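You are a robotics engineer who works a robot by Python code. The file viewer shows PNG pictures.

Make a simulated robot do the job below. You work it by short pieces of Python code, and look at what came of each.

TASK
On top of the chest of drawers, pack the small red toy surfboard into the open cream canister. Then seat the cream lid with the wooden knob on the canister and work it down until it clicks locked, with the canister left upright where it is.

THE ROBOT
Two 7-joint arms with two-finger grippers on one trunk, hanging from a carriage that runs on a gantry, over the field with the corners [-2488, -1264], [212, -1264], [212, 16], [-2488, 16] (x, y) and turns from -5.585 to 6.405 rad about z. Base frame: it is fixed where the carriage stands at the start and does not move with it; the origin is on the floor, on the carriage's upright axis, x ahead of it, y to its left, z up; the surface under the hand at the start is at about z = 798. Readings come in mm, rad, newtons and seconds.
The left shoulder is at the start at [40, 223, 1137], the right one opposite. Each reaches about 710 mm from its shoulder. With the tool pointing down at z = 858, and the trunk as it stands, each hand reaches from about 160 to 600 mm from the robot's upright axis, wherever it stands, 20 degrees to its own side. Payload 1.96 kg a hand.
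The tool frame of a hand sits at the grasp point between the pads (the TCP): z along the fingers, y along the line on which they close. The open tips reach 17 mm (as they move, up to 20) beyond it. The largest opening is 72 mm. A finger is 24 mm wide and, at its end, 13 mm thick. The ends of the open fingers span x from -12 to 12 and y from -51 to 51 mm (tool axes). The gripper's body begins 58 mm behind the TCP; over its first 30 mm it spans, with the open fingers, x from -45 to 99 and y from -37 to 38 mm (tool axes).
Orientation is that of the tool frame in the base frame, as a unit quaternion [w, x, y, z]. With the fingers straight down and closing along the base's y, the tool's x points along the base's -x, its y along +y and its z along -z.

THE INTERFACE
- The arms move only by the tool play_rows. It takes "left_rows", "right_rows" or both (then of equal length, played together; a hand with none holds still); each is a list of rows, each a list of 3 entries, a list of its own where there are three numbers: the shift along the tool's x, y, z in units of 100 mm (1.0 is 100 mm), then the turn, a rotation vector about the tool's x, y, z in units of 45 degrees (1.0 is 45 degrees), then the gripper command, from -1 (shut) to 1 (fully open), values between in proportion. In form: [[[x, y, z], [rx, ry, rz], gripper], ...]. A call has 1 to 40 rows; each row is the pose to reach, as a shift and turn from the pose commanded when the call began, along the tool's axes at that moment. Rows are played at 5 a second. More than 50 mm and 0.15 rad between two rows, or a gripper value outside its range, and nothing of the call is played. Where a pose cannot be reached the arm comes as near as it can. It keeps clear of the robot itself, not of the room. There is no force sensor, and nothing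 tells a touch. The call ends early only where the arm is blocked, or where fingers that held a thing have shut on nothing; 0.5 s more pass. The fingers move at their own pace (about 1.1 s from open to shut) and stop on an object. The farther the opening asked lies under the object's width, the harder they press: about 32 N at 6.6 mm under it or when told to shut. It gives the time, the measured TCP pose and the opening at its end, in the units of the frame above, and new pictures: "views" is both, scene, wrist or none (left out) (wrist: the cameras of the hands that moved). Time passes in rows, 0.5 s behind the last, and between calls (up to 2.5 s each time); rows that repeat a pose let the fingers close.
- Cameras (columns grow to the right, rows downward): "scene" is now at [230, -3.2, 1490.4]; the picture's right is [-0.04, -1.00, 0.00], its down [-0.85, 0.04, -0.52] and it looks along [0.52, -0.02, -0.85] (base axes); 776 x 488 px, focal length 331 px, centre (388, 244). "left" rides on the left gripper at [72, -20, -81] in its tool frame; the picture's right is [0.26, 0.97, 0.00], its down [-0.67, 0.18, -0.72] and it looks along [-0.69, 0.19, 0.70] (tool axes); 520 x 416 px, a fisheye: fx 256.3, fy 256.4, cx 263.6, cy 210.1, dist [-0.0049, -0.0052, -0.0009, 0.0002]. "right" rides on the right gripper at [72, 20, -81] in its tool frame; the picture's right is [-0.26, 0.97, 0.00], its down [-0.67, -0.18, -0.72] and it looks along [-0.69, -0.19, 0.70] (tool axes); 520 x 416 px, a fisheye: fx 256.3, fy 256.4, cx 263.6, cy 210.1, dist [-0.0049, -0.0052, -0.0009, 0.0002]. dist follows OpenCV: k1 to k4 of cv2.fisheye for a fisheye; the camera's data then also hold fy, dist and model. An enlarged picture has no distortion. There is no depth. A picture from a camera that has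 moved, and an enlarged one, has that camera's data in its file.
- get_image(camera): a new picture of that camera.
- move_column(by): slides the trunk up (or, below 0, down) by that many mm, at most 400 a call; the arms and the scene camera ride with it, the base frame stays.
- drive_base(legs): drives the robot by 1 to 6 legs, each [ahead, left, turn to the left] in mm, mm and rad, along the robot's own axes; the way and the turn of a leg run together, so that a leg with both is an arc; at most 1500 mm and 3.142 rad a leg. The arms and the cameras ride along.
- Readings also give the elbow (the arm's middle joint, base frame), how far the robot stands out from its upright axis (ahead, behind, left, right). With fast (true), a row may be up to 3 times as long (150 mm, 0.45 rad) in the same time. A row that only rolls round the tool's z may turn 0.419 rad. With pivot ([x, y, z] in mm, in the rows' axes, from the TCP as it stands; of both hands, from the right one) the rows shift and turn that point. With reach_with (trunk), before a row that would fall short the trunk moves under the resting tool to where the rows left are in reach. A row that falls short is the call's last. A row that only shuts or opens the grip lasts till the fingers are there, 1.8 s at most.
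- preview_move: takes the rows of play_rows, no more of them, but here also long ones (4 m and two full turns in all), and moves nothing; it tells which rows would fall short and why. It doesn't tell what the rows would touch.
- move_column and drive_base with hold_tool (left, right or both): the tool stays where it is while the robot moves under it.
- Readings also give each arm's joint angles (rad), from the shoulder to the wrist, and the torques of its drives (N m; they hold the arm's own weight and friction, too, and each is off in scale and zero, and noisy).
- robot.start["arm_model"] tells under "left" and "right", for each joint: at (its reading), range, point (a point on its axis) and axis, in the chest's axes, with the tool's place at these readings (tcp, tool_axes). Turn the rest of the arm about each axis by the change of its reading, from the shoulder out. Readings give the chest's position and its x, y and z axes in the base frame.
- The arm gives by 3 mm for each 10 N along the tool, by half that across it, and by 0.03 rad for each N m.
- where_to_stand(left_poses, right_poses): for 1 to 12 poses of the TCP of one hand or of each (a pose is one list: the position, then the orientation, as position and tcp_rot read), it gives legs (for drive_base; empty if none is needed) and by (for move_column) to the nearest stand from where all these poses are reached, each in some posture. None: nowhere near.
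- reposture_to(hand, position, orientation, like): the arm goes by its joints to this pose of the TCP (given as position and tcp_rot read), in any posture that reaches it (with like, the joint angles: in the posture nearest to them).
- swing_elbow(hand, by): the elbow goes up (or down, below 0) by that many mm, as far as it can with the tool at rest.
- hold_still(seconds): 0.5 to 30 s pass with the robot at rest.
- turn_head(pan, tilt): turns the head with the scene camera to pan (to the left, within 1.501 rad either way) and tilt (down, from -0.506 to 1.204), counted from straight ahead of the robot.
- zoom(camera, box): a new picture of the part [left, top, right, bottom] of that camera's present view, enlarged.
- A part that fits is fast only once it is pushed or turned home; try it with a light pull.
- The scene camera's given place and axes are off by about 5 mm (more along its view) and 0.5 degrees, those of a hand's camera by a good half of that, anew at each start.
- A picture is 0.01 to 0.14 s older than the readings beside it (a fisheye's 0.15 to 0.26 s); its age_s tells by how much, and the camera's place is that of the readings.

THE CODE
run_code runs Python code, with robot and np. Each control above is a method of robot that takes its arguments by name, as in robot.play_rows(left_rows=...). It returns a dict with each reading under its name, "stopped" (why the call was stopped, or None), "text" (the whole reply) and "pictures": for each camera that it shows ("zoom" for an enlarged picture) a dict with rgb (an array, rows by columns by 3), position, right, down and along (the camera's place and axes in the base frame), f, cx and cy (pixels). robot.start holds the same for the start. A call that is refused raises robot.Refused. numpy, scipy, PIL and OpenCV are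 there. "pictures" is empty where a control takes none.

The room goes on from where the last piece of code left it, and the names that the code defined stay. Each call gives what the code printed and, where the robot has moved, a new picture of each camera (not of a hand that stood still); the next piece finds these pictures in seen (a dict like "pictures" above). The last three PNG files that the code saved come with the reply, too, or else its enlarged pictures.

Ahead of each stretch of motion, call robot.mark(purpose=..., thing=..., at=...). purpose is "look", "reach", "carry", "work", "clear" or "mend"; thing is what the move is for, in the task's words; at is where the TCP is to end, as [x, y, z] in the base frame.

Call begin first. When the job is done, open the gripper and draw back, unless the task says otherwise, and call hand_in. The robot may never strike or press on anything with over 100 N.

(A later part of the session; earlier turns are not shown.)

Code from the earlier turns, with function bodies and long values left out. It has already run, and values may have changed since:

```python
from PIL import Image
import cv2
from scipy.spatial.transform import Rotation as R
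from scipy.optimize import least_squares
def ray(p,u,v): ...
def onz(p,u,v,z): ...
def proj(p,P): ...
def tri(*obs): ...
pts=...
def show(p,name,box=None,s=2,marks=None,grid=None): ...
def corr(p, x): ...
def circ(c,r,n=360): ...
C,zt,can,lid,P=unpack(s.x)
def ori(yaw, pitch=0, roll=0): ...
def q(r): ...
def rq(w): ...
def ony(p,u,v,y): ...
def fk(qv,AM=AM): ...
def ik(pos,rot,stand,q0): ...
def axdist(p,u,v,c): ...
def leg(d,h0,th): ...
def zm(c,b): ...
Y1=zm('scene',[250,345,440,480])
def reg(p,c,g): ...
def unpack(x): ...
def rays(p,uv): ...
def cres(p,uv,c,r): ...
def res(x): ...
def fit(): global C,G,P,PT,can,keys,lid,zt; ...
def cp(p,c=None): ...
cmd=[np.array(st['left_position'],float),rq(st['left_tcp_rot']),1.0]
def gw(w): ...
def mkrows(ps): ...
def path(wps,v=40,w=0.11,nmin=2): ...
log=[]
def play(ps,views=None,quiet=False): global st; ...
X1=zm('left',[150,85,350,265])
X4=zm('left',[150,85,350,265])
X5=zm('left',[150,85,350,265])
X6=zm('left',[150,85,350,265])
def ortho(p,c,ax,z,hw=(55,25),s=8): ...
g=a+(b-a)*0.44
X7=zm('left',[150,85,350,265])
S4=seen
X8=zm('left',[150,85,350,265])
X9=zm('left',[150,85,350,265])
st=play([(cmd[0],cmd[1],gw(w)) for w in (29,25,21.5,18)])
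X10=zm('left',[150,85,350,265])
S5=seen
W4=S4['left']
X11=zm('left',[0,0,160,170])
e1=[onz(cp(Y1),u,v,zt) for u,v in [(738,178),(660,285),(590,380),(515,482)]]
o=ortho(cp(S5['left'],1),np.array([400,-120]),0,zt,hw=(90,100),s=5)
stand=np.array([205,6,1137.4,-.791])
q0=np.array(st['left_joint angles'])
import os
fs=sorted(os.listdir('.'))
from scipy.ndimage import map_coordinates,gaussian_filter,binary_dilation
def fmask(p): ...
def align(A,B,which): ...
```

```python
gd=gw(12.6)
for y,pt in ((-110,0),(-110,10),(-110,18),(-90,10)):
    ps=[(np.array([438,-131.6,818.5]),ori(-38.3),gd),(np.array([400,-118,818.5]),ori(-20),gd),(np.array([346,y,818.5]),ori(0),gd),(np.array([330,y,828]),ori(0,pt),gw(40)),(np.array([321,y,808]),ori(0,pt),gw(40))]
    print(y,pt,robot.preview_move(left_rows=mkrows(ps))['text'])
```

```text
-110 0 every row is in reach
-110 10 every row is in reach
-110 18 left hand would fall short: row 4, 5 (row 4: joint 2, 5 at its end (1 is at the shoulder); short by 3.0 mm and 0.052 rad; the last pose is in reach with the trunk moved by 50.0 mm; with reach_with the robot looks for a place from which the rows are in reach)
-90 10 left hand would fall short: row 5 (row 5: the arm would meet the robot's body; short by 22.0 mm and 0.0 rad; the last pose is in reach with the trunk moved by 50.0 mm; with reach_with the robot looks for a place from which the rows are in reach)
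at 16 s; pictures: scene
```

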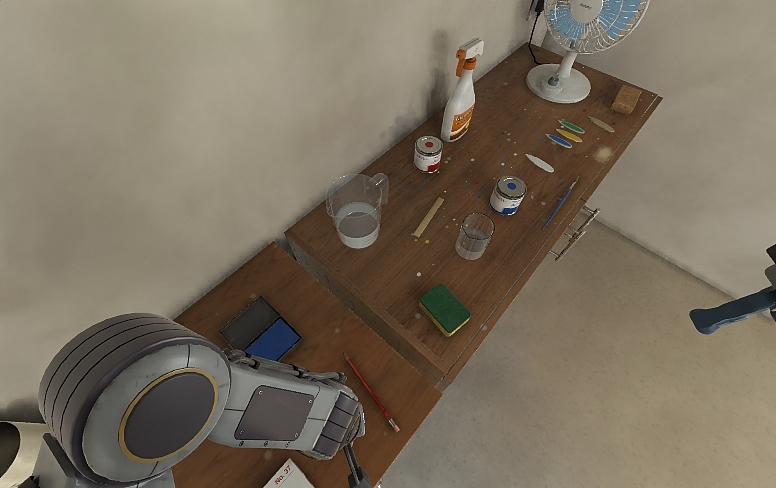

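```python
robot.mark(purpose='work',thing='small red toy surfboard',at=[410,-122,819])
st=play([(cmd[0],cmd[1],gd)]+path([([410,-122,818.8],ori(-26),gd)],v=9)[0:0]+[(np.array([438,-131.6,818.8])*(1-t)+np.array([410,-122,818.8])*t,ori(-38.3+12.3*t),gd) for t in (.1,.35,.65,.9,1)])
X12=zm('left',[150,85,350,265])
```

```text
t 18.6 pos [414.7, -125.2, 822.0] err [ 4.7 -3.2  3.2] rot err [-0.16, -0.2, -0.02] w 13.6 tq [4.48, -0.2, 3.27, 0.67, -0.95, -0.47, 0.12] chest [206.7, 5.5, 1137.2]
at 19 s; pictures: scene, left, 087_zoom.png
```

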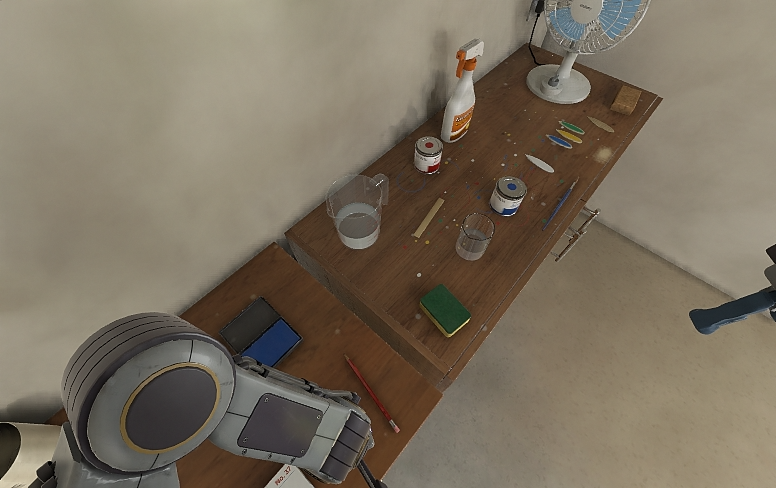

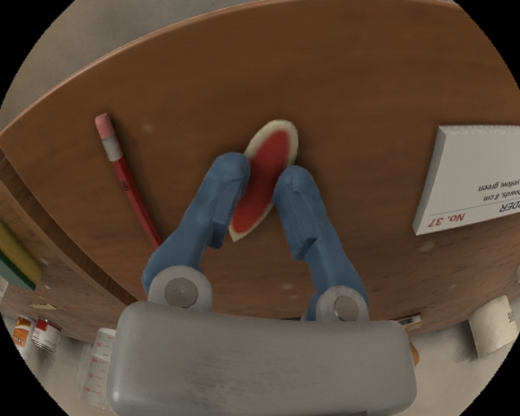

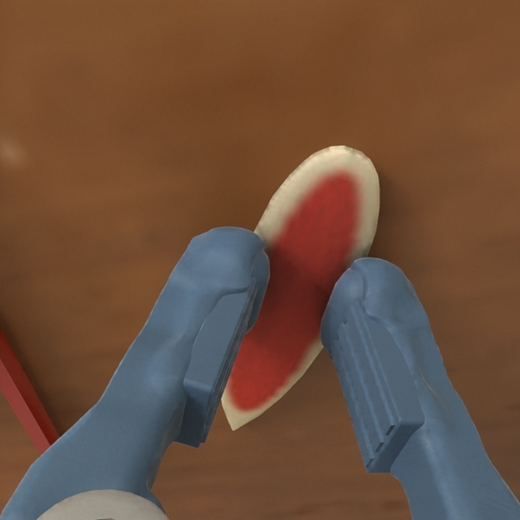

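```python
a=onz(cp(X12,1),345,147,zt+3.5);b=onz(cp(X12,1),234,430,zt+2.3);print(a,b,np.linalg.norm(b-a))
ang=np.degrees(np.arctan2(*(b-a)[1::-1]));u=np.r_[(b-a)[:2]/np.linalg.norm((b-a)[:2]),0];print(ang)
com=a+u*40;f0=a+u*63;f0[2]=820.3
pp=[];c=com.copy();s_=0
while c[0]>351:
    s_+=.5;an=np.radians(ang*max(0,1-s_/55));d=np.array([np.cos(an),np.sin(an),0]);c=c-.5*d
    pp.append((np.r_[(c+23*d)[:2],820.3],ori(np.degrees(an)),gd))
tt=np.cumsum([.4,.8,1,1,1,1,1,.8,.4]);tt/=tt[-1]
push=[pp[int(t*(len(pp)-1))] for t in tt]
cur=np.array(st['left_position'])
ps=[(np.r_[cur[:2],826],cmd[1],gd),(np.r_[((cur+f0)/2)[:2],827],ori((ang-26)/2),gd),(np.r_[f0[:2],826],ori(ang),gd),(f0,ori(ang),gd),(f0,ori(ang),gd)]+push
print([p[0] for p in ps]);print(robot.preview_move(left_rows=mkrows(ps))['text'])
robot.mark(purpose='work',thing='small red toy surfboard',at=[float(x) for x in ps[-1][0]])
st=play(ps)
X13=zm('left',[170,40,370,240])
```

```text
[ 386.9 -107.9  803.1] [ 464.4 -149.8  801.9] 88.13021770759559
-28.37236554979094
[array([ 414.7, -125.2,  826. ]), array([ 428.5, -131.5,  827. ]), array([ 442.3, -137.8,  826. ]), array([ 442.3, -137.8,  820.3]), array([ 442.3, -137.8,  820.3]), array([ 439.2, -135.3,  820.3]), array([ 432.5, -130.5,  820.3]), array([ 423.8, -125.2,  820.3]), array([ 414.6, -120.7,  820.3]), array([ 405.6, -117.3,  820.3]), array([ 395.8, -114.4,  820.3]), array([ 385.8, -113.7,  820.3]), array([ 377.8, -113.7,  820.3]), array([ 373.8, -113.7,  820.3])]
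every row is in reach
t 21.8 pos [376.7, -114.2, 820.6] err [ 2.9 -0.5  0.3] rot err [-0.23, -0.23, -0.34] w 13.0 tq [6.23, 1.17, 3.73, 0.11, -0.45, 0.06, 0.08] chest [205.8, 6.3, 1137.0]
at 22 s; pictures: scene, left, 091_zoom.png
```

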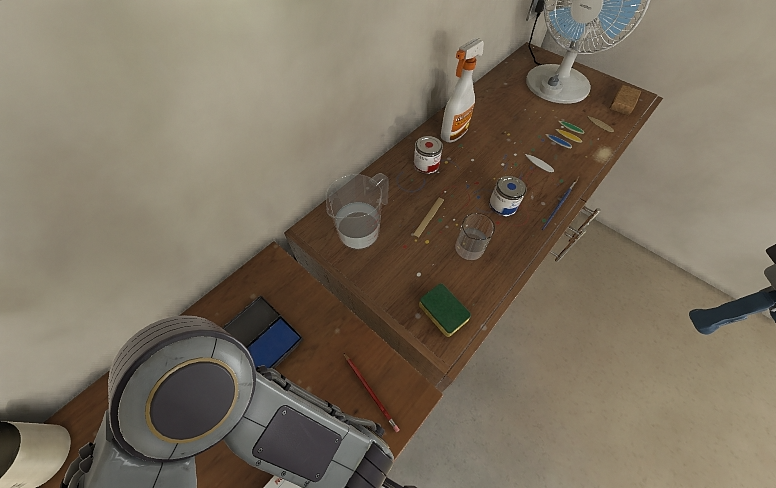

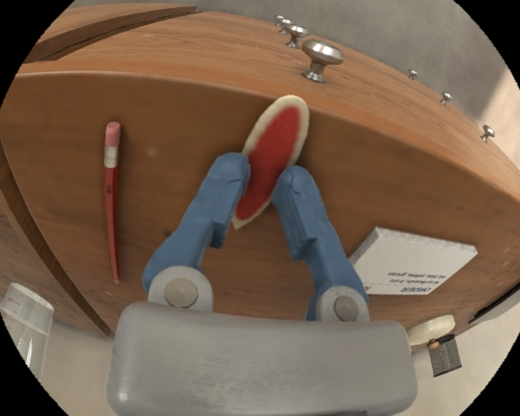

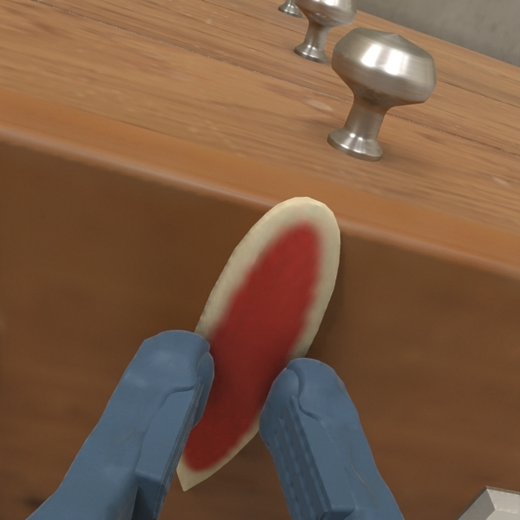

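```python
print([fk(s_['left_joint angles'])[0][2].round(1) for c,s_ in log])
a=onz(cp(X13,1),305,197,zt+3.5);b=onz(cp(X13,1),185,490,zt+2.3);print(a,b,np.linalg.norm(b-a))
print([onz(cp(X13,1),u_,v_,zt) for u_,v_ in [(20,140),(200,190),(400,247),(510,278)]])
p0=cmd[0].copy();p1=p0+[-14,0,0]
robot.mark(purpose='work',thing='small red toy surfboard',at=[float(x) for x in p1])
st=play([(p0+(p1-p0)*t,cmd[1],gd) for t in (.25,.7,1)])
X14=zm('left',[170,40,370,240]);print(fk(st['left_joint angles'])[0])
```

```text
[np.float64(-257.5), np.float64(-316.3), np.float64(-315.3), np.float64(-317.1), np.float64(-317.4), np.float64(-316.2), np.float64(-317.7), np.float64(-317.0), np.float64(-316.7), np.float64(-316.1)]
[ 332.3 -111.1  803.1] [ 419.6 -116.9  801.9] 87.5201962828418
[array([ 337. , -161. ,  799.6]), array([ 337.2, -129.4,  799.6]), array([337.6, -88.9, 799.6]), array([337.9, -63.7, 799.6])]
t 22.8 pos [362.9, -115.6, 822.3] err [ 3.1 -1.9  2. ] rot err [-0.11, -0.34, -0.34] w 13.0 tq [5.38, 0.94, 3.98, -0.21, -0.77, 0.23, 0.09] chest [206.5, 6.6, 1136.0]
[ 195.4   25.9 -315. ]
at 23 s; pictures: scene, left, 094_zoom.png
```

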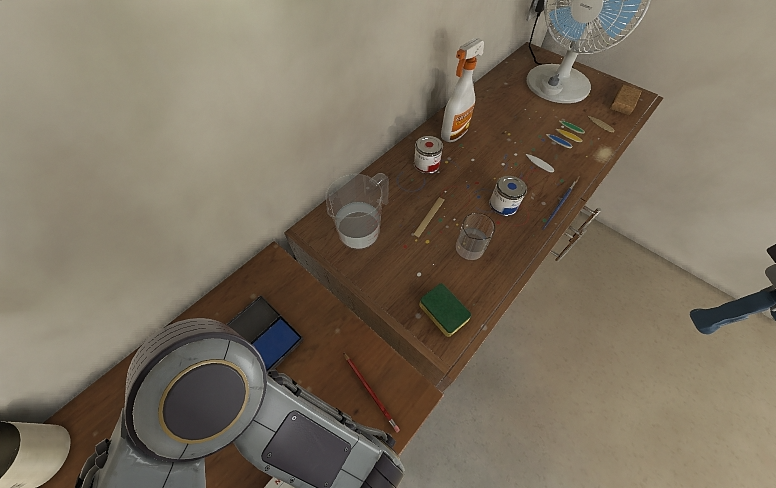

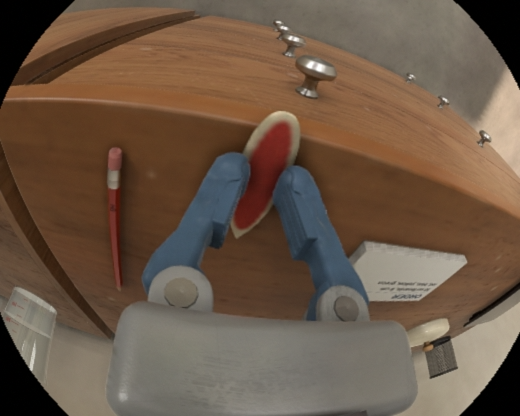

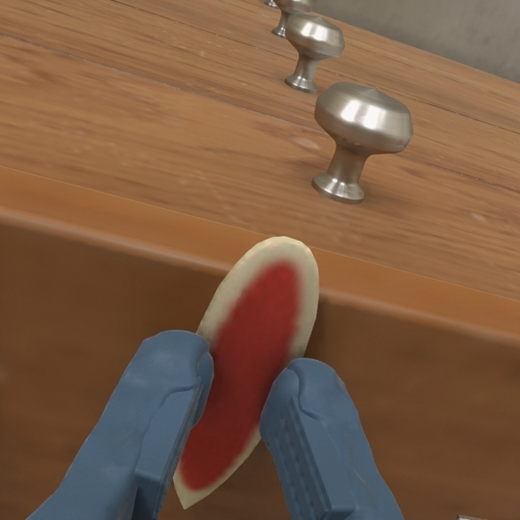

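```python
a=onz(cp(X14,1),283,237,zt+3.5);b=onz(cp(X14,1),185,508,zt+2.3);print(a,b,np.linalg.norm(b-a))
y=b[1]+.3;Rz=ori(0)
robot.mark(purpose='mend',thing='small red toy surfboard',at=[401,float(y),820])
ps=[(np.array(p,float),Rz,g_) for p,g_ in [([364,-114.5,828],gd),([385,-115.5,832],gw(6)),([412,y,831],-1),([b[0]+11,y,826],-1),([b[0]+12,y,820],-1),([b[0]+8,y,820],-1),([415,y,820],-1),([406,y,820],-1),([401,y,820],-1)]]
st=play(ps)
X15=zm('left',[170,40,370,240]);print(fk(st['left_joint angles'])[0])
```

```text
[ 327.7 -112.5  803.1] [ 415.7 -115.1  801.9] 88.13026991122376
t 25.0 pos [401.4, -115.2, 820.3] err [ 0.4 -0.4  0.3] rot err [-0.23, -0.23, -0.34] w 0.1 tq [8.31, 0.79, 3.73, 0.31, 0.15, 0.06, 0.1] chest [206.2, 5.9, 1135.8]
[ 224.5   54.2 -316.9]
at 25 s; pictures: scene, left, 097_zoom.png
```

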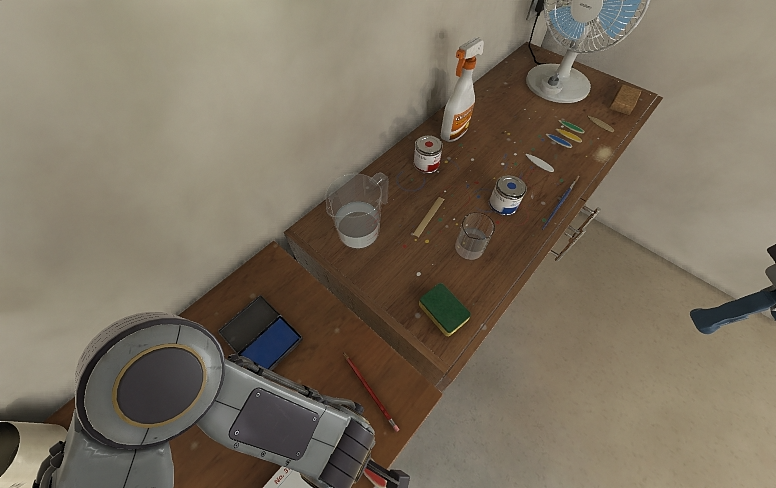

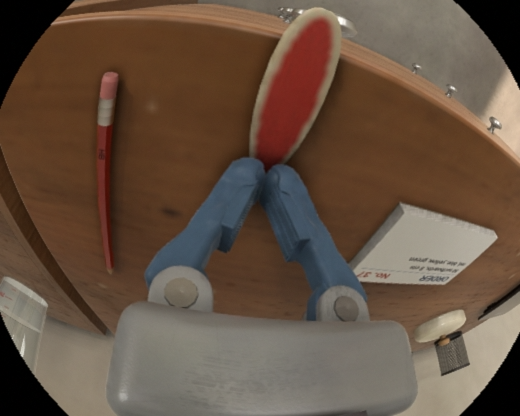

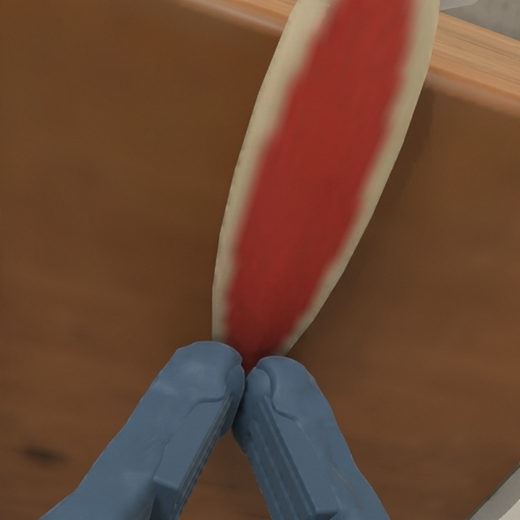

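```python
def look_ortho(p,c,z,hw,s=8,name='a.png',step=10):
    o=np.ascontiguousarray(ortho(p,np.array(c,float),0,z,hw=hw,s=s))
    for x in range(int(np.ceil((c[0]-hw[0])/step))*step,int(c[0]+hw[0]),step):
        X=int((x-c[0]+hw[0])*s);o[::6,X]=(0,255,0);cv2.putText(o,str(x),(X-12,12),0,.4,(255,255,0))
    for y in range(int(np.ceil((c[1]-hw[1]+.5)/step))*step,int(c[1]+hw[1]),step):
        Y=int((c[1]+hw[1]-y)*s);o[Y,::6]=(0,255,0);cv2.putText(o,str(y),(2,Y-2),0,.4,(255,255,0))
    Image.fromarray(o).save(name)
look_ortho(cp(seen['left'],1),[360,-115],zt+2.5,(60,30))
```

```text
at 25 s; pictures: a.png
```

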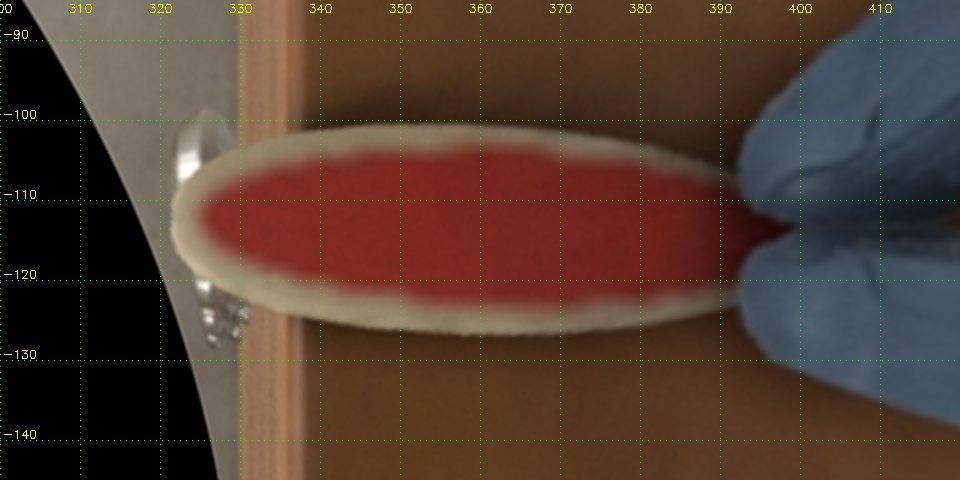

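```python
Wc=seen['left'];stc=st
robot.mark(purpose='work',thing='small red toy surfboard',at=[388,float(y),820])
st=play([(np.array([x,y,820.]),Rz,-1) for x in (397,391,388)])
look_ortho(cp(robot.get_image(camera='left')['pictures']['left'],1),[350,-115],zt+2.5,(60,30))
```

```text
t 26.1 pos [388.8, -115.8, 819.1] err [ 0.8 -1.  -0.9] rot err [-0.23, -0.23, -0.23] w 0.1 tq [7.42, 0.57, 3.88, 0.01, -0.21, -0.03, 0.09] chest [206.5, 5.9, 1135.9]
at 26 s; pictures: scene, left, a.png
```

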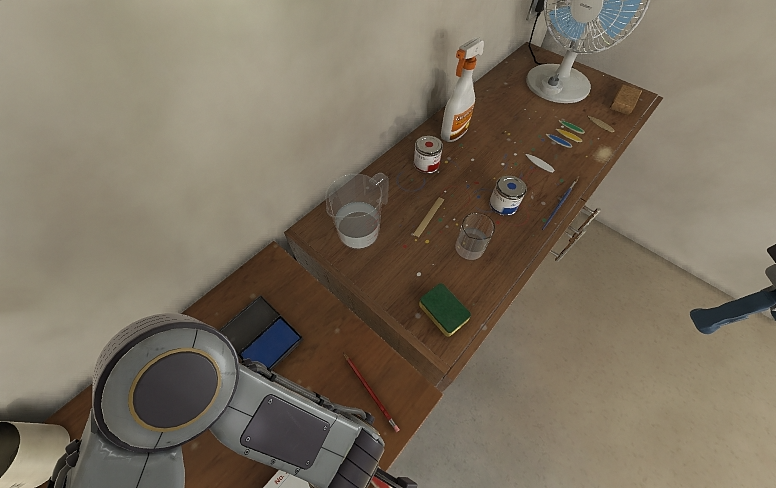

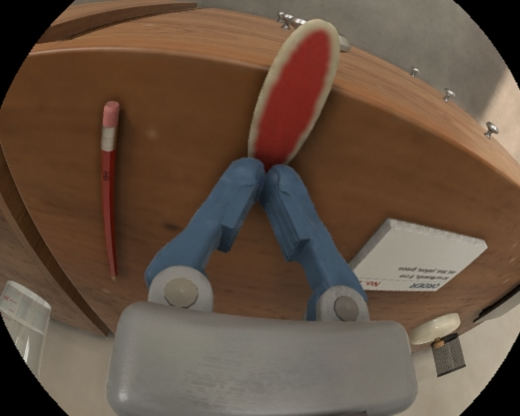

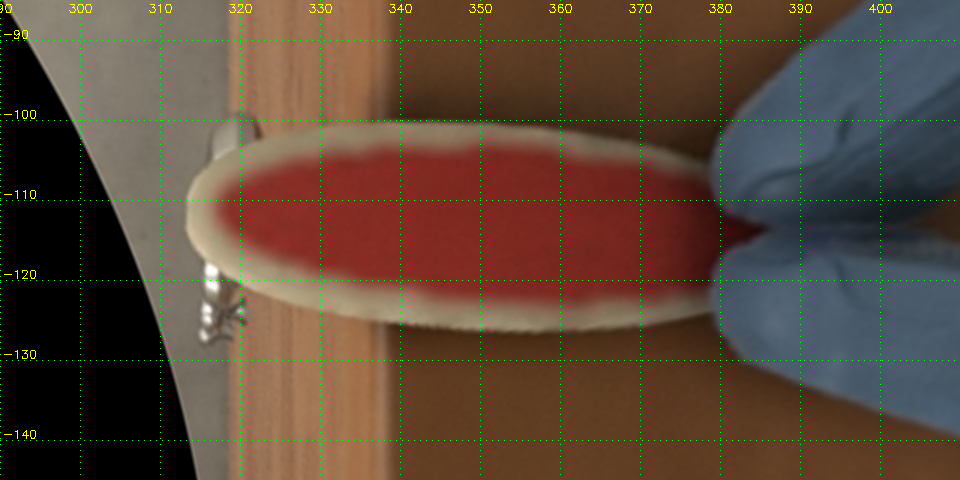

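```python
robot.mark(purpose='work',thing='small red toy surfboard',at=[380,float(y),820])
st=play([(np.array([x,y,820.]),Rz,-1) for x in (384,380)])
Wc=robot.get_image(camera='left')['pictures']['left'];stc=st
look_ortho(cp(Wc,1),[350,-115],zt+2.5,(60,30))
XF=zm('left',[130,140,390,340]);show(XF,'b.png',None,2,grid=20)
```

```text
t 26.8 pos [381.0, -117.2, 820.0] err [ 1.  -2.4  0. ] rot err [-0.23, -0.23, -0.34] w 0.1 tq [7.54, 0.8, 3.78, 0.08, 0.01, 0.09, 0.12] chest [206.2, 5.9, 1135.8]
at 27 s; pictures: scene, left, a.png, b.png
```

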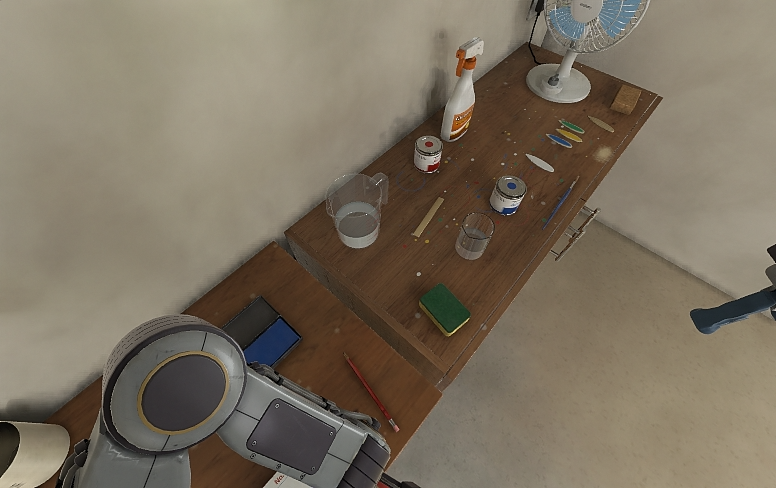

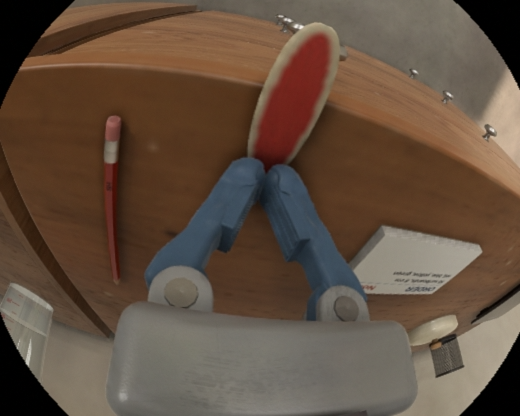

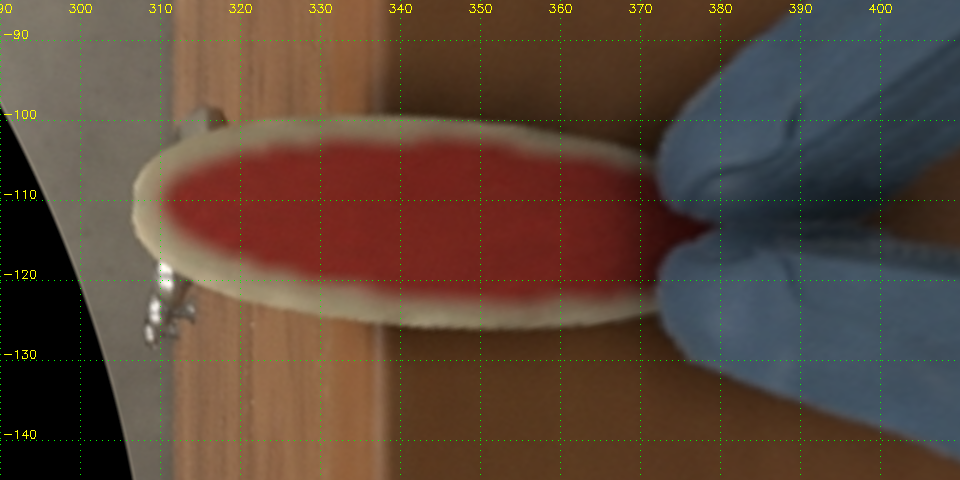

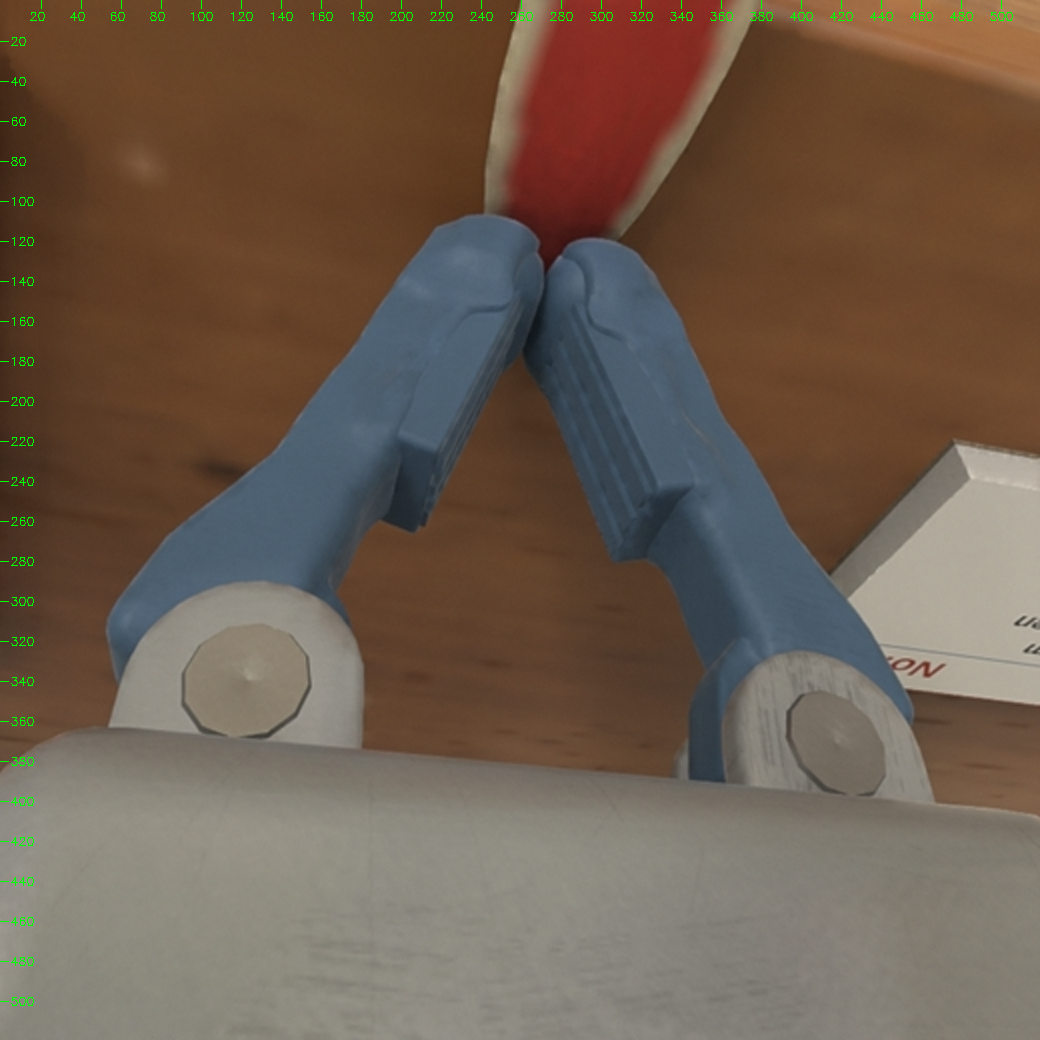

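```python
Mn=np.c_[[0.2613,0.9653,0],[-0.6735,0.1823,-0.7163],[-0.6914,0.1872,0.6978]];Mn=R.from_matrix(Mn).as_matrix();pn=np.array([72.,-20,-81])
def tcp_of(p):
    Rt=R.from_matrix(np.c_[p['right'],p['down'],p['along']]@Mn.T);return p['position']-Rt.apply(pn),Rt
def intool(p):
    d=dict(p);d['position']=pn;d['right'],d['down'],d['along']=Mn.T;return d
for p,(c,s_) in zip([X1,X4,X5,X6,X7,X8,X9,X10,X12,X13,X14,X15],log): print(tcp_of(p)[0],tcp_of(p)[0]-s_['left_position'],np.degrees((tcp_of(p)[1]*rq(s_['left_tcp_rot']).inv()).as_rotvec()).round(2).tolist())
print(tcp_of(Wc)[0])
XFt=intool(XF)
sym=[((123.3,339.7),(418,370.3)),((218.5,225),(326,244))]
res0=res
def res(x):
    c=corr(XFt,x[6:12]);r=[]
    for (l,rr),xx in zip(sym,(14,9)):
        o,d=ray(c,*l);A=o+d*(xx-o[0])/d[0];o,d=ray(c,*rr);B=o+d*(xx-o[0])/d[0]
        r+=[(A[1]+B[1])/2/(.8 if xx==14 else .4),(A[2]-B[2])/.25]
    o,d=ray(c,271,141);A=o+d*(8-o[0])/d[0];r.append(A[1]/.6)
    return np.r_[res0(x),r]
reg(Wc,1,8);pts['spotA'].append((Wc,153,146));pts['cardd'].append((Wc,386,234))
fit();print(res(np.r_[C.ravel(),zt,can,lid,G.ravel(),P.ravel()])[-5:])
look_ortho(cp(Wc,1),[350,-115],zt+2.5,(60,30))
```

```text
[ 440.9 -133.6  879.1] [-0.6 -0.5  0. ] [-0.08, -0.0, 0.13]
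[ 439.3 -131.3  819.9] [ 0.6  1.3 -0.2] [0.02, -0.02, 0.04]
[ 440.  -132.7  821.2] [ 1.6  1.1 -0.6] [0.03, -0.08, 0.15]
[ 440.6 -132.1  820.3] [-0.4 -0.6  0.2] [0.13, 0.06, 0.01]
[ 440.2 -131.   819.1] [ 0.1  0.8 -1.7] [0.13, -0.0, 0.08]
[ 440.5 -131.4  820.2] [-0.9  1.3 -1.7] [0.01, -0.06, -0.02]
[ 439.5 -131.   819. ] [-0.4 -0.3 -1.9] [0.14, 0.04, 0.16]
[ 439.  -131.1  819.1] [ 0.9  0.5 -0.6] [-0.07, 0.11, -0.02]
[ 415.2 -122.8  820.1] [ 0.5  2.4 -1.9] [0.01, -0.02, 0.2]
[ 375.6 -112.8  820.8] [-1.1  1.4  0.2] [0.01, 0.05, 0.1]
[ 363.1 -112.7  820.8] [ 0.2  2.9 -1.5] [-0.05, 0.05, 0.17]
[ 402.2 -114.8  819.4] [ 0.8  0.4 -0.9] [0.1, 0.13, 0.14]
[ 381.6 -114.9  820. ]
74.92507017276185 376
[[ 1.2  3.6 -1.3]
 [ 1.5 -2.7 -1.1]
 [-1.6  0.5  5.7]] [[-0.09, 0.13, 0.09], [0.07, 0.22, 0.41], [0.25, 0.5, 0.05]]
799.2428944191054 [804.2 260.1 895.   47.5] [620.6 262.9  49.8]
{'btip': array([ 476.1, -160.3,  801.6]), 'ptip': array([ 535.7, -217.5,  802.7]), 'spotA': array([ 377.7, -169.2,  799.3]), 'spotB': array([508.4,  -7.2, 799.3]), 'dark': array([ 442.4, -158.6,  799.3]), 'cardc': array([475.1, -31.3, 809.5]), 'cardd': array([399. , -31.1, 807.6]), 'knob': array([620.8, 263.1, 839.7]), 'spotD': array([703.5, 256.8, 799.3]), 'spotC': array([ 537.1, -125.3,  799.3]), 'spotE': array([767. , 181.4, 799.2]), 'btail': array([ 408.2, -106.3,  803.6])}
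[[-0.1 -0.1  0.1]
 [ 0.3 -0.   0.1]
 [-0.1  0.   0.2]
 [ 0.1  0.1 -0.1]
 [ 0.1 -0.2  0.1]
 [ 0.3  0.  -0. ]
 [-0.4 -0.2 -0.6]
 [-0.2  0.1 -0.2]
 [-0.3  0.1  0.6]] [[0.05, -0.02, 0.0], [-0.06, 0.1, 0.07], [0.03, 0.04, 0.01], [-0.05, 0.03, 0.0], [0.02, -0.02, -0.03], [0.01, 0.03, 0.01], [0.01, -0.01, 0.03], [0.03, -0.05, 0.0], [-0.0, -0.03, -0.02]]
[1.3 1.7 0.9 1.3 0.2 1.5 0.8 0.4]
[-0.9 -0.4 -0.1  1.6  0.1]
at 27 s; pictures: a.png
```

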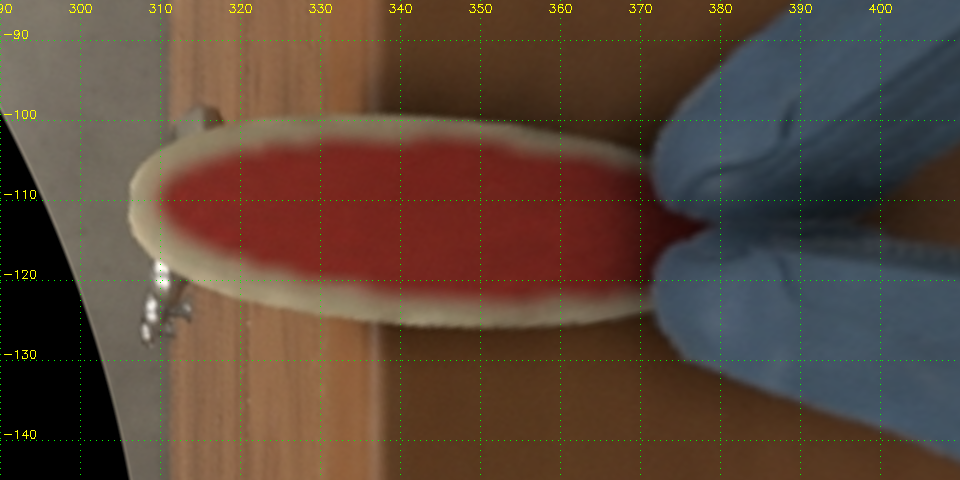

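```python
Rt=ori(-2.5,7)
ps=path([([381,y,828],Rz,gw(4)),([360,-113.5,836],ori(-1,2),gw(28)),([330,-112,834],ori(-2,6),gw(44)),([321,-111.6,828],Rt,gw(44))],v=18)
print(len(ps),robot.preview_move(left_rows=mkrows(ps+[(np.array([321,-111.6,806]),Rt,gw(44))]))['text'])
robot.mark(purpose='reach',thing='small red toy surfboard',at=[321,-111.6,806])
st=play(ps)
def wp(): return robot.get_image(camera='left')['pictures']['left']
W=wp();print(tcp_of(W)[0]);look_ortho(cp(W,1),[350,-115],zt+2.5,(60,30))
```

```text
6 every row is in reach
t 28.5 pos [322.1, -113.0, 827.2] err [ 1.1 -1.4 -0.8] rot err [0.04, 0.23, -0.02] w 43.6 tq [6.46, 0.85, 4.6, -0.06, 0.38, 0.1, 0.1] chest [205.7, 5.3, 1138.3]
[ 321.9 -110.6  828.1]
at 28 s; pictures: scene, left, a.png
```

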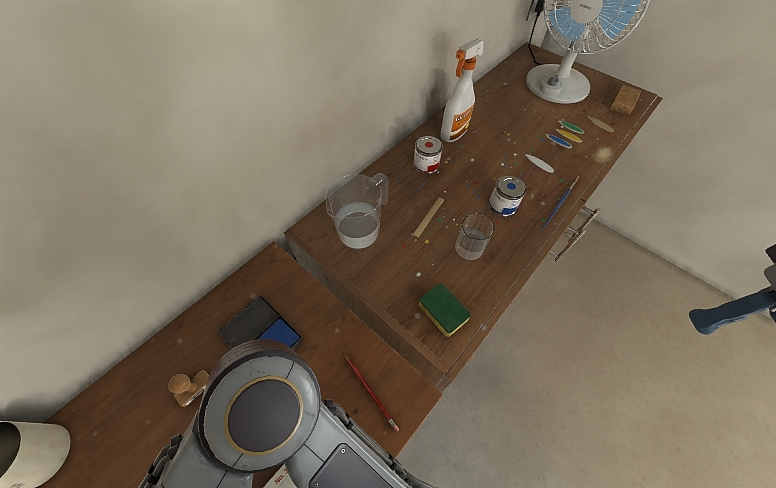

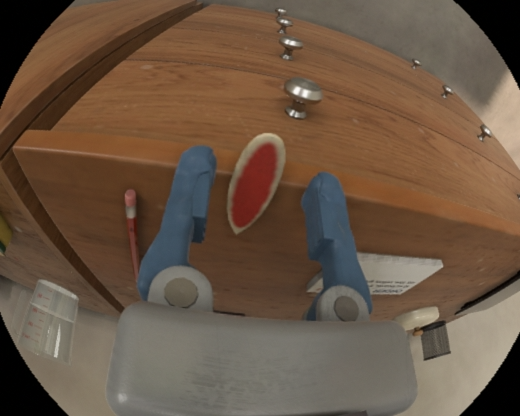

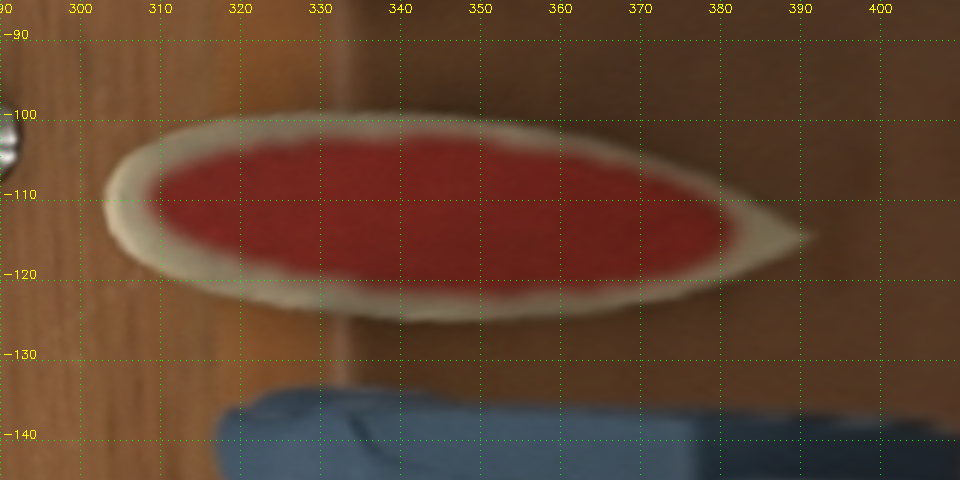

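```python
st=play(path([([319.7,-112.2,805.5],Rt,gw(44))],v=10))
W=wp();print(tcp_of(W)[0]);X16=zm('left',[150,85,350,265])
```

```text
t 29.7 pos [320.6, -113.8, 805.2] err [ 0.9 -1.6 -0.3] rot err [-0.07, 0.12, -0.03] w 43.6 tq [6.54, 0.44, 4.62, 0.59, 0.4, 0.1, 0.03] chest [205.8, 5.3, 1138.2]
[ 321.5 -112.   805.8]
at 30 s; pictures: scene, left, 112_zoom.png
```

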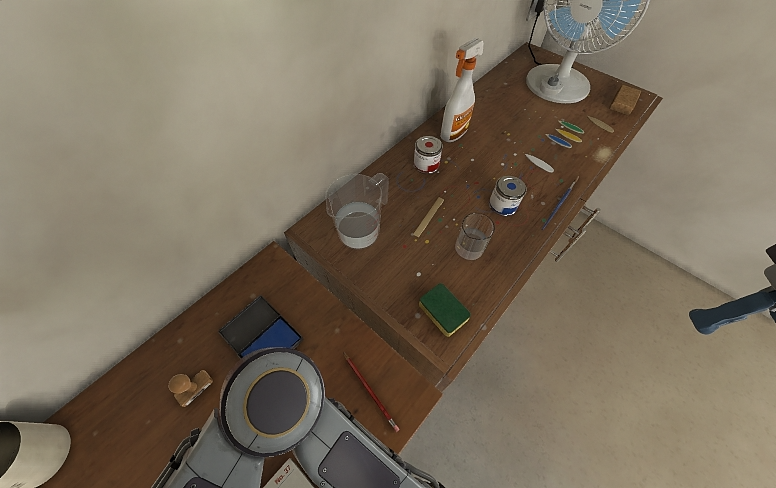

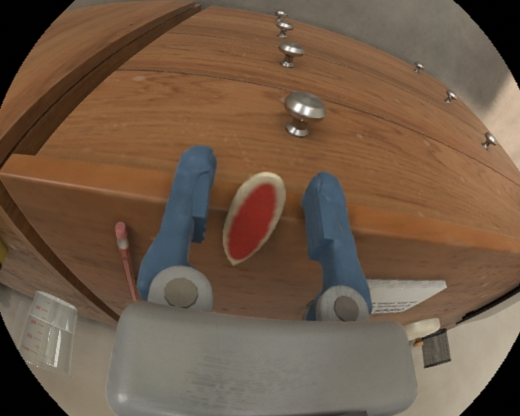

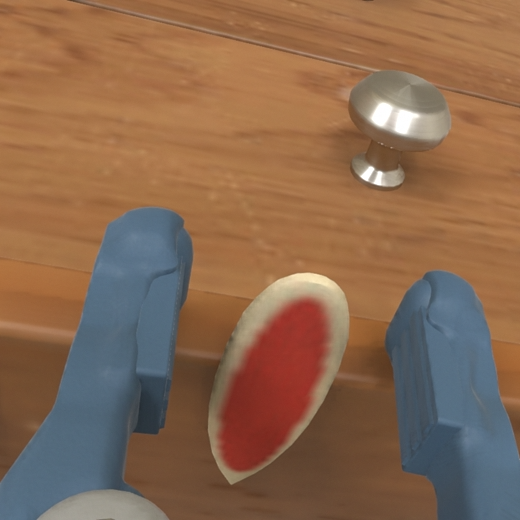

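```python
st=play([(cmd[0],cmd[1],gw(12.5))])
X17=zm('left',[150,85,350,265]);print(tcp_of(X17)[0])
```

```text
t 31.0 pos [320.7, -113.9, 805.1] err [ 1.  -1.7 -0.4] rot err [-0.07, 0.12, -0.03] w 18.6 tq [6.89, 0.02, 4.82, 0.71, 0.32, 0.04, 0.07] chest [205.7, 5.3, 1138.1]
[ 321.5 -112.1  805.8]
at 31 s; pictures: scene, left, 115_zoom.png
```

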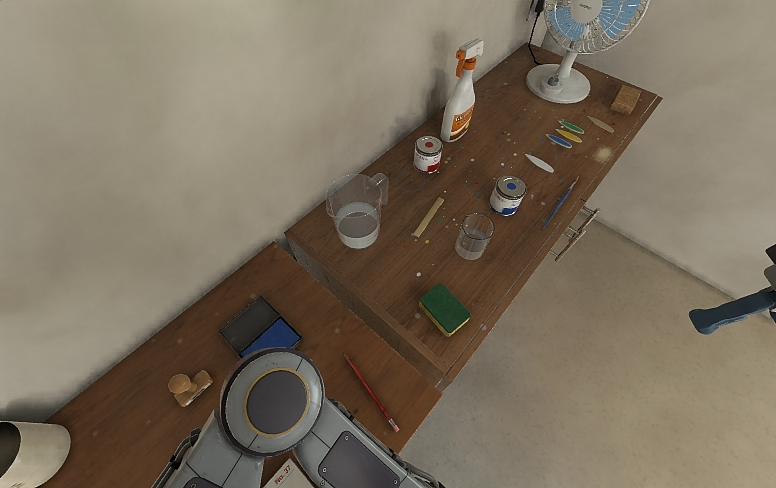

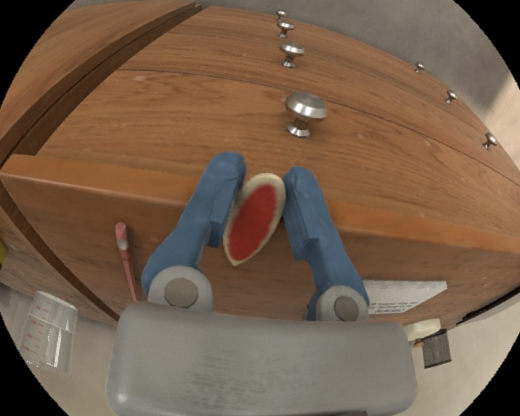

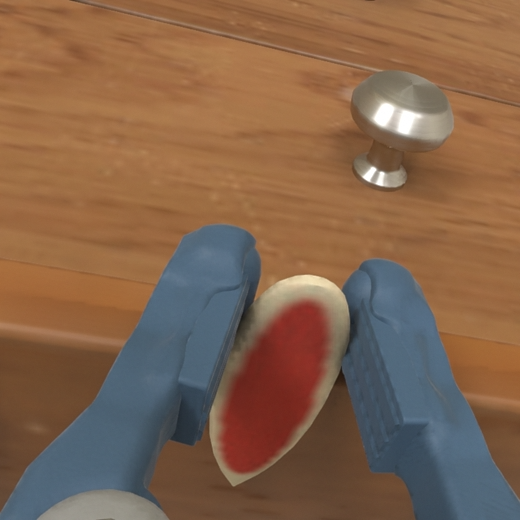

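```python
Tp,Tr=tcp_of(X17)
nose_t=Tr.inv().apply(np.array([392.8,-114.4,801.7])-Tp);tail_t=Tr.inv().apply(np.array([305.5,-110.8,801.7])-Tp);print(nose_t,tail_t)
def box(x,y,z,s=3):
    return np.array(np.meshgrid(*[np.linspace(a[0],a[1],max(2,int(abs(a[1]-a[0])/s)+1)) for a in (x,y,z)])).reshape(3,-1).T
def boardpts():
    ss=[0,3,10,20,30,40,50,60,70,80,87];ww=[6,13,19,23.5,25.3,25.5,24.3,21,15.5,7.5,0]
    return np.array([tail_t+(nose_t-tail_t)*s/87+[0,k*np.interp(s,ss,ww)/2,h] for s in np.linspace(0,87,30) for k in (-1,1) for h in (-1.5,1.5)])
GP=np.vstack([box((-12,12),(-30,30),(-45,19)),box((-15,15),(-33,33),(-62,-45)),box((-24,24),(-38,38),(-100,-58)),box((-46,-24),(-25,25),(-108,-60)),box((-38,38),(-38,38),(-125,-98)),box((55,99),(-38,5),(-112,-58))])
def clear(pos,rot,PTS):
    X=pos+rot.apply(PTS);r=np.hypot(X[:,0]-can[0],X[:,1]-can[1])
    d=np.hypot(np.maximum(0,abs(r-46.3)-1.3),np.maximum(0,X[:,2]-can[2]))
    return d.min(),858-X[:,0].max()
ALL=np.vstack([GP,boardpts()])
for tilt in (25,30,35,40,45,50):
    best=None
    for off in range(6,30,2):
        rot=ori(-100,-tilt);h=R.from_euler('z',-100,degrees=True).apply([-1,0,0])
        for z in range(910,840,-2):
            pos=np.r_[can[:2],z]+off*h
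            c=clear(pos,rot,ALL);n=pos+rot.apply(nose_t)
            if c[0]<4.5 or np.hypot(*(n-can[:3])[:2])>41: break
            if best is None or n[2]<best[0]: best=(n[2].round(1),off,z,np.round(c,1))
    print(tilt,best)
```

```text
[-70.3   0.9  12.3] [16.4  0.7  2.2]
25 None
30 None
35 (np.float64(859.5), 12, 910, array([ 5. , 16.6]))
40 (np.float64(851.3), 8, 906, array([ 5.1, 18.2]))
45 (np.float64(843.5), 6, 902, array([ 4.5, 19.4]))
50 (np.float64(840.2), 6, 902, array([ 5.3, 19.3]))
at 31 s; pictures: none, as the robot has not moved
```

```python
GP=np.vstack([box((-12,12),(-28.5,28.5),(-30,12)),box((-8,8),(-26,26),(12,19.5)),box((-12,12),(-32,32),(-45,-30)),box((-15,15),(-33,33),(-62,-45)),box((-24,24),(-38,38),(-100,-58)),box((-46,-24),(-25,25),(-108,-60)),box((-38,38),(-38,38),(-125,-98)),box((55,99),(-38,5),(-112,-58))])
ALL=np.vstack([GP,boardpts()])
for tilt in (35,40,43,46,50):
    best=None
    for off in range(-2,20,1):
        rot=ori(-110,-tilt);h=R.from_euler('z',-110,degrees=True).apply([-1,0,0])
        for z in range(910,840,-2):
            pos=np.r_[can[:2],z]+off*h
            c=clear(pos,rot,ALL);n=pos+rot.apply(nose_t)
            if c[0]<5.5 or np.hypot(*(n-can[:3])[:2])>40: break
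            if best is None or n[2]<best[0]: best=(n[2].round(1),off,z,np.round(c,1))
    print(tilt,best)
for yaw in (-90,-110,-130,90,120):
    g_=cmd[2]
    ps=[(np.array([321,-112,850]),Rt,g_),(np.array([450,-90,930]),ori(yaw*.25,0),g_),(np.array([680,130,1000]),ori(yaw*.75,-25),g_),(np.array([790,255,985]),ori(yaw,-45),g_),(np.array([805,265,880]),ori(yaw,-45),g_)]
    print(yaw,robot.preview_move(left_rows=mkrows(ps))['text'])
    q0=np.array(st['left_joint angles'])
    for p_,r_,_ in ps: q0,e,el=ik(p_,r_,stand,q0)
    print(q0.round(2).tolist(),e,el)
```

```text
35 (np.float64(857.5), 12, 908, array([ 5.6, 17.2]))
40 (np.float64(821.3), 10, 876, array([ 5.8, 17.8]))
43 (np.float64(823.0), 10, 880, array([ 5.8, 17.8]))
46 (np.float64(822.8), 10, 882, array([ 5.6, 17.8]))
50 (np.float64(824.2), 9, 886, array([ 5.8, 18.1]))
-90 left hand would fall short: row 1, 2, 3, 4, 5 (row 1: the arm would meet the robot's body; short by 14.0 mm and 0.0 rad; another posture of the arm reaches the last pose; with reach_with the robot looks for a place from which the rows are in reach)
[1.99, 0.74, -0.09, 1.29, 1.09, -0.36, -2.05] 0.005173087151149659 [ 648.   127.9 1190.5]
-110 left hand would fall short: row 1, 2, 3, 4, 5 (row 1: the arm would meet the robot's body; short by 14.0 mm and 0.0 rad; another posture of the arm reaches the last pose; with reach_with the robot looks for a place from which the rows are in reach)
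[2.21, 0.86, -0.11, 1.58, 1.07, 0.05, -2.21] 0.005170257868424747 [ 639.6  166.7 1215.3]
-130 left hand would fall short: row 1, 2, 3, 4, 5 (row 1: the arm would meet the robot's body; short by 14.0 mm and 0.0 rad; another posture of the arm reaches the last pose; with reach_with the robot looks for a place from which the rows are in reach)
[2.49, 1.01, -0.25, 1.79, 0.98, 0.41, -2.52] 0.00665151748996842 [ 622.9  219.8 1225.7]
90 left hand would fall short: row 1, 2, 3, 4, 5 (row 1: the arm would meet the robot's body; short by 14.0 mm and 0.0 rad; another posture of the arm reaches the last pose; with reach_with the robot looks for a place from which the rows are in reach)
[0.24, 1.64, 2.14, 0.82, 0.58, -1.3, 0.53] 0.02321066281853013 [ 588.6  306.8 1135.2]
120 left hand would fall short: row 1, 2, 3, 4, 5 (row 1: the arm would meet the robot's body; short by 14.0 mm and 0.0 rad; another posture of the arm reaches the last pose; with reach_with the robot looks for a place from which the rows are in reach)
[2.41, 2.07, 1.13, 1.07, 1.37, -0.25, 0.4] 0.03120629834665639 [ 521.2  346.  1053.9]
at 31 s; pictures: scene
```

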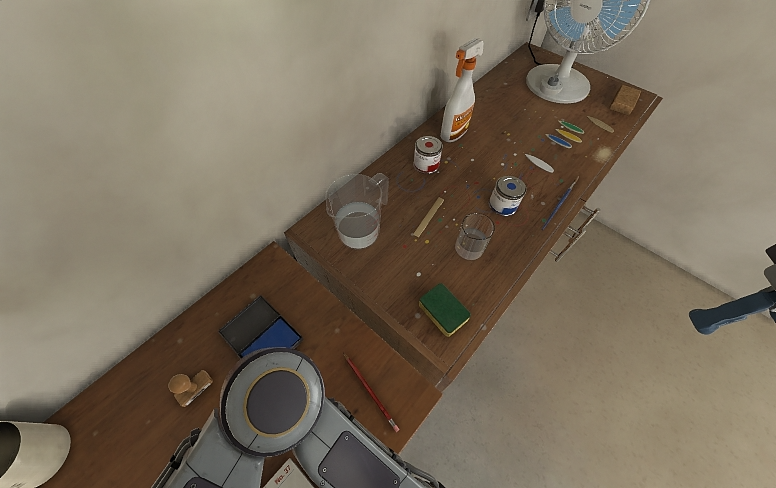

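```python
YI=-105;Ri=ori(YI,-43);h=R.from_euler('z',YI,degrees=True).apply([-1,0,0]);g_=cmd[2]
pin=np.r_[can[:2],881]+10*h
lift=[(np.array([319.7,-112.5,813]),Rt,g_),(np.array([320.5,-114,825]),ori(-2.5,5),g_),(np.array([340,-117,838]),ori(-4,2),g_),(np.array([372,-117,850]),ori(-8,0),g_)]
sv=list(cmd);cmd[:]=lift[-1]
rest=path([([540,-35,945],ori(-50,-14),g_),([765,220,992],ori(-100,-41),g_),([pin[0],pin[1],972],Ri,g_)],v=42,w=.12)
cmd[:]=sv
ps=lift+rest[3:]
print(len(ps),[round(np.linalg.norm(b[0]-a[0])) for a,b in zip(ps,ps[1:])],[round((a[1].inv()*b[1]).magnitude(),2) for a,b in zip(ps,ps[1:])])
print([np.round(clear(p_,r_,ALL)) for p_,r_,_ in ps[-8:]])
print(robot.preview_move(left_rows=mkrows(ps+[(pin,Ri,g_)]))['text'])
```

```text
23 [12, 24, 34, 47, 27, 32, 33, 33, 33, 34, 37, 40, 43, 44, 45, 44, 42, 33, 26, 19, 11, 4] [0.03, 0.06, 0.08, 0.17, 0.1, 0.12, 0.12, 0.12, 0.12, 0.12, 0.12, 0.12, 0.12, 0.12, 0.12, 0.12, 0.12, 0.08, 0.04, 0.03, 0.02, 0.0]
[array([118., 118.]), array([93., 98.]), array([78., 74.]), array([56., 54.]), array([36., 39.]), array([25., 28.]), array([23., 21.]), array([23., 19.])]
every row is in reach
at 31 s; pictures: scene
```

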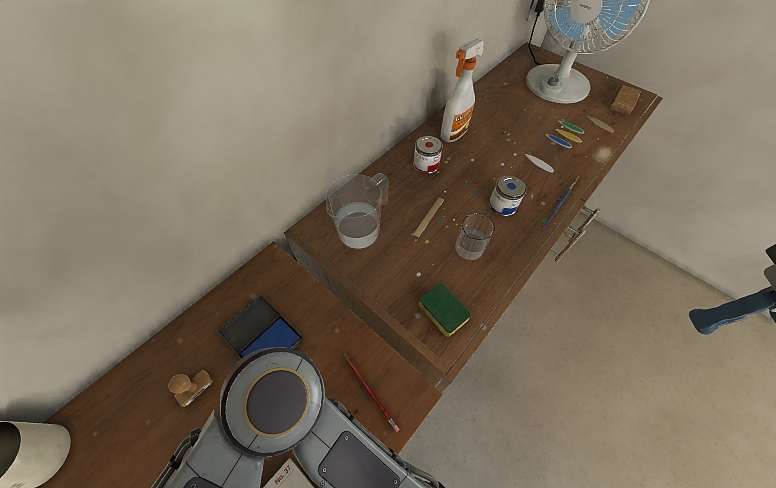

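```python
ps=lift+rest[2:]
robot.mark(purpose='carry',thing='small red toy surfboard',at=[float(x) for x in pin])
st=play(ps)
W=wp();print(tcp_of(W)[0],st['left_joint angles'])
X18=zm('left',[140,90,380,310])
```

```text
t 36.3 pos [808.9, 269.8, 969.4] err [ 2.1  0.  -2.6] rot err [-0.35, 0.15, 0.11] w 19.1 tq [7.93, -7.87, 0.01, -3.16, 1.1, 0.5, 0.1] chest [205.5, 7.5, 1136.2]
[809.9 269.9 968.1] [2.487, 0.637, -0.403, 1.635, 0.967, -0.258, -2.229]
at 36 s; pictures: scene, left, 127_zoom.png
```

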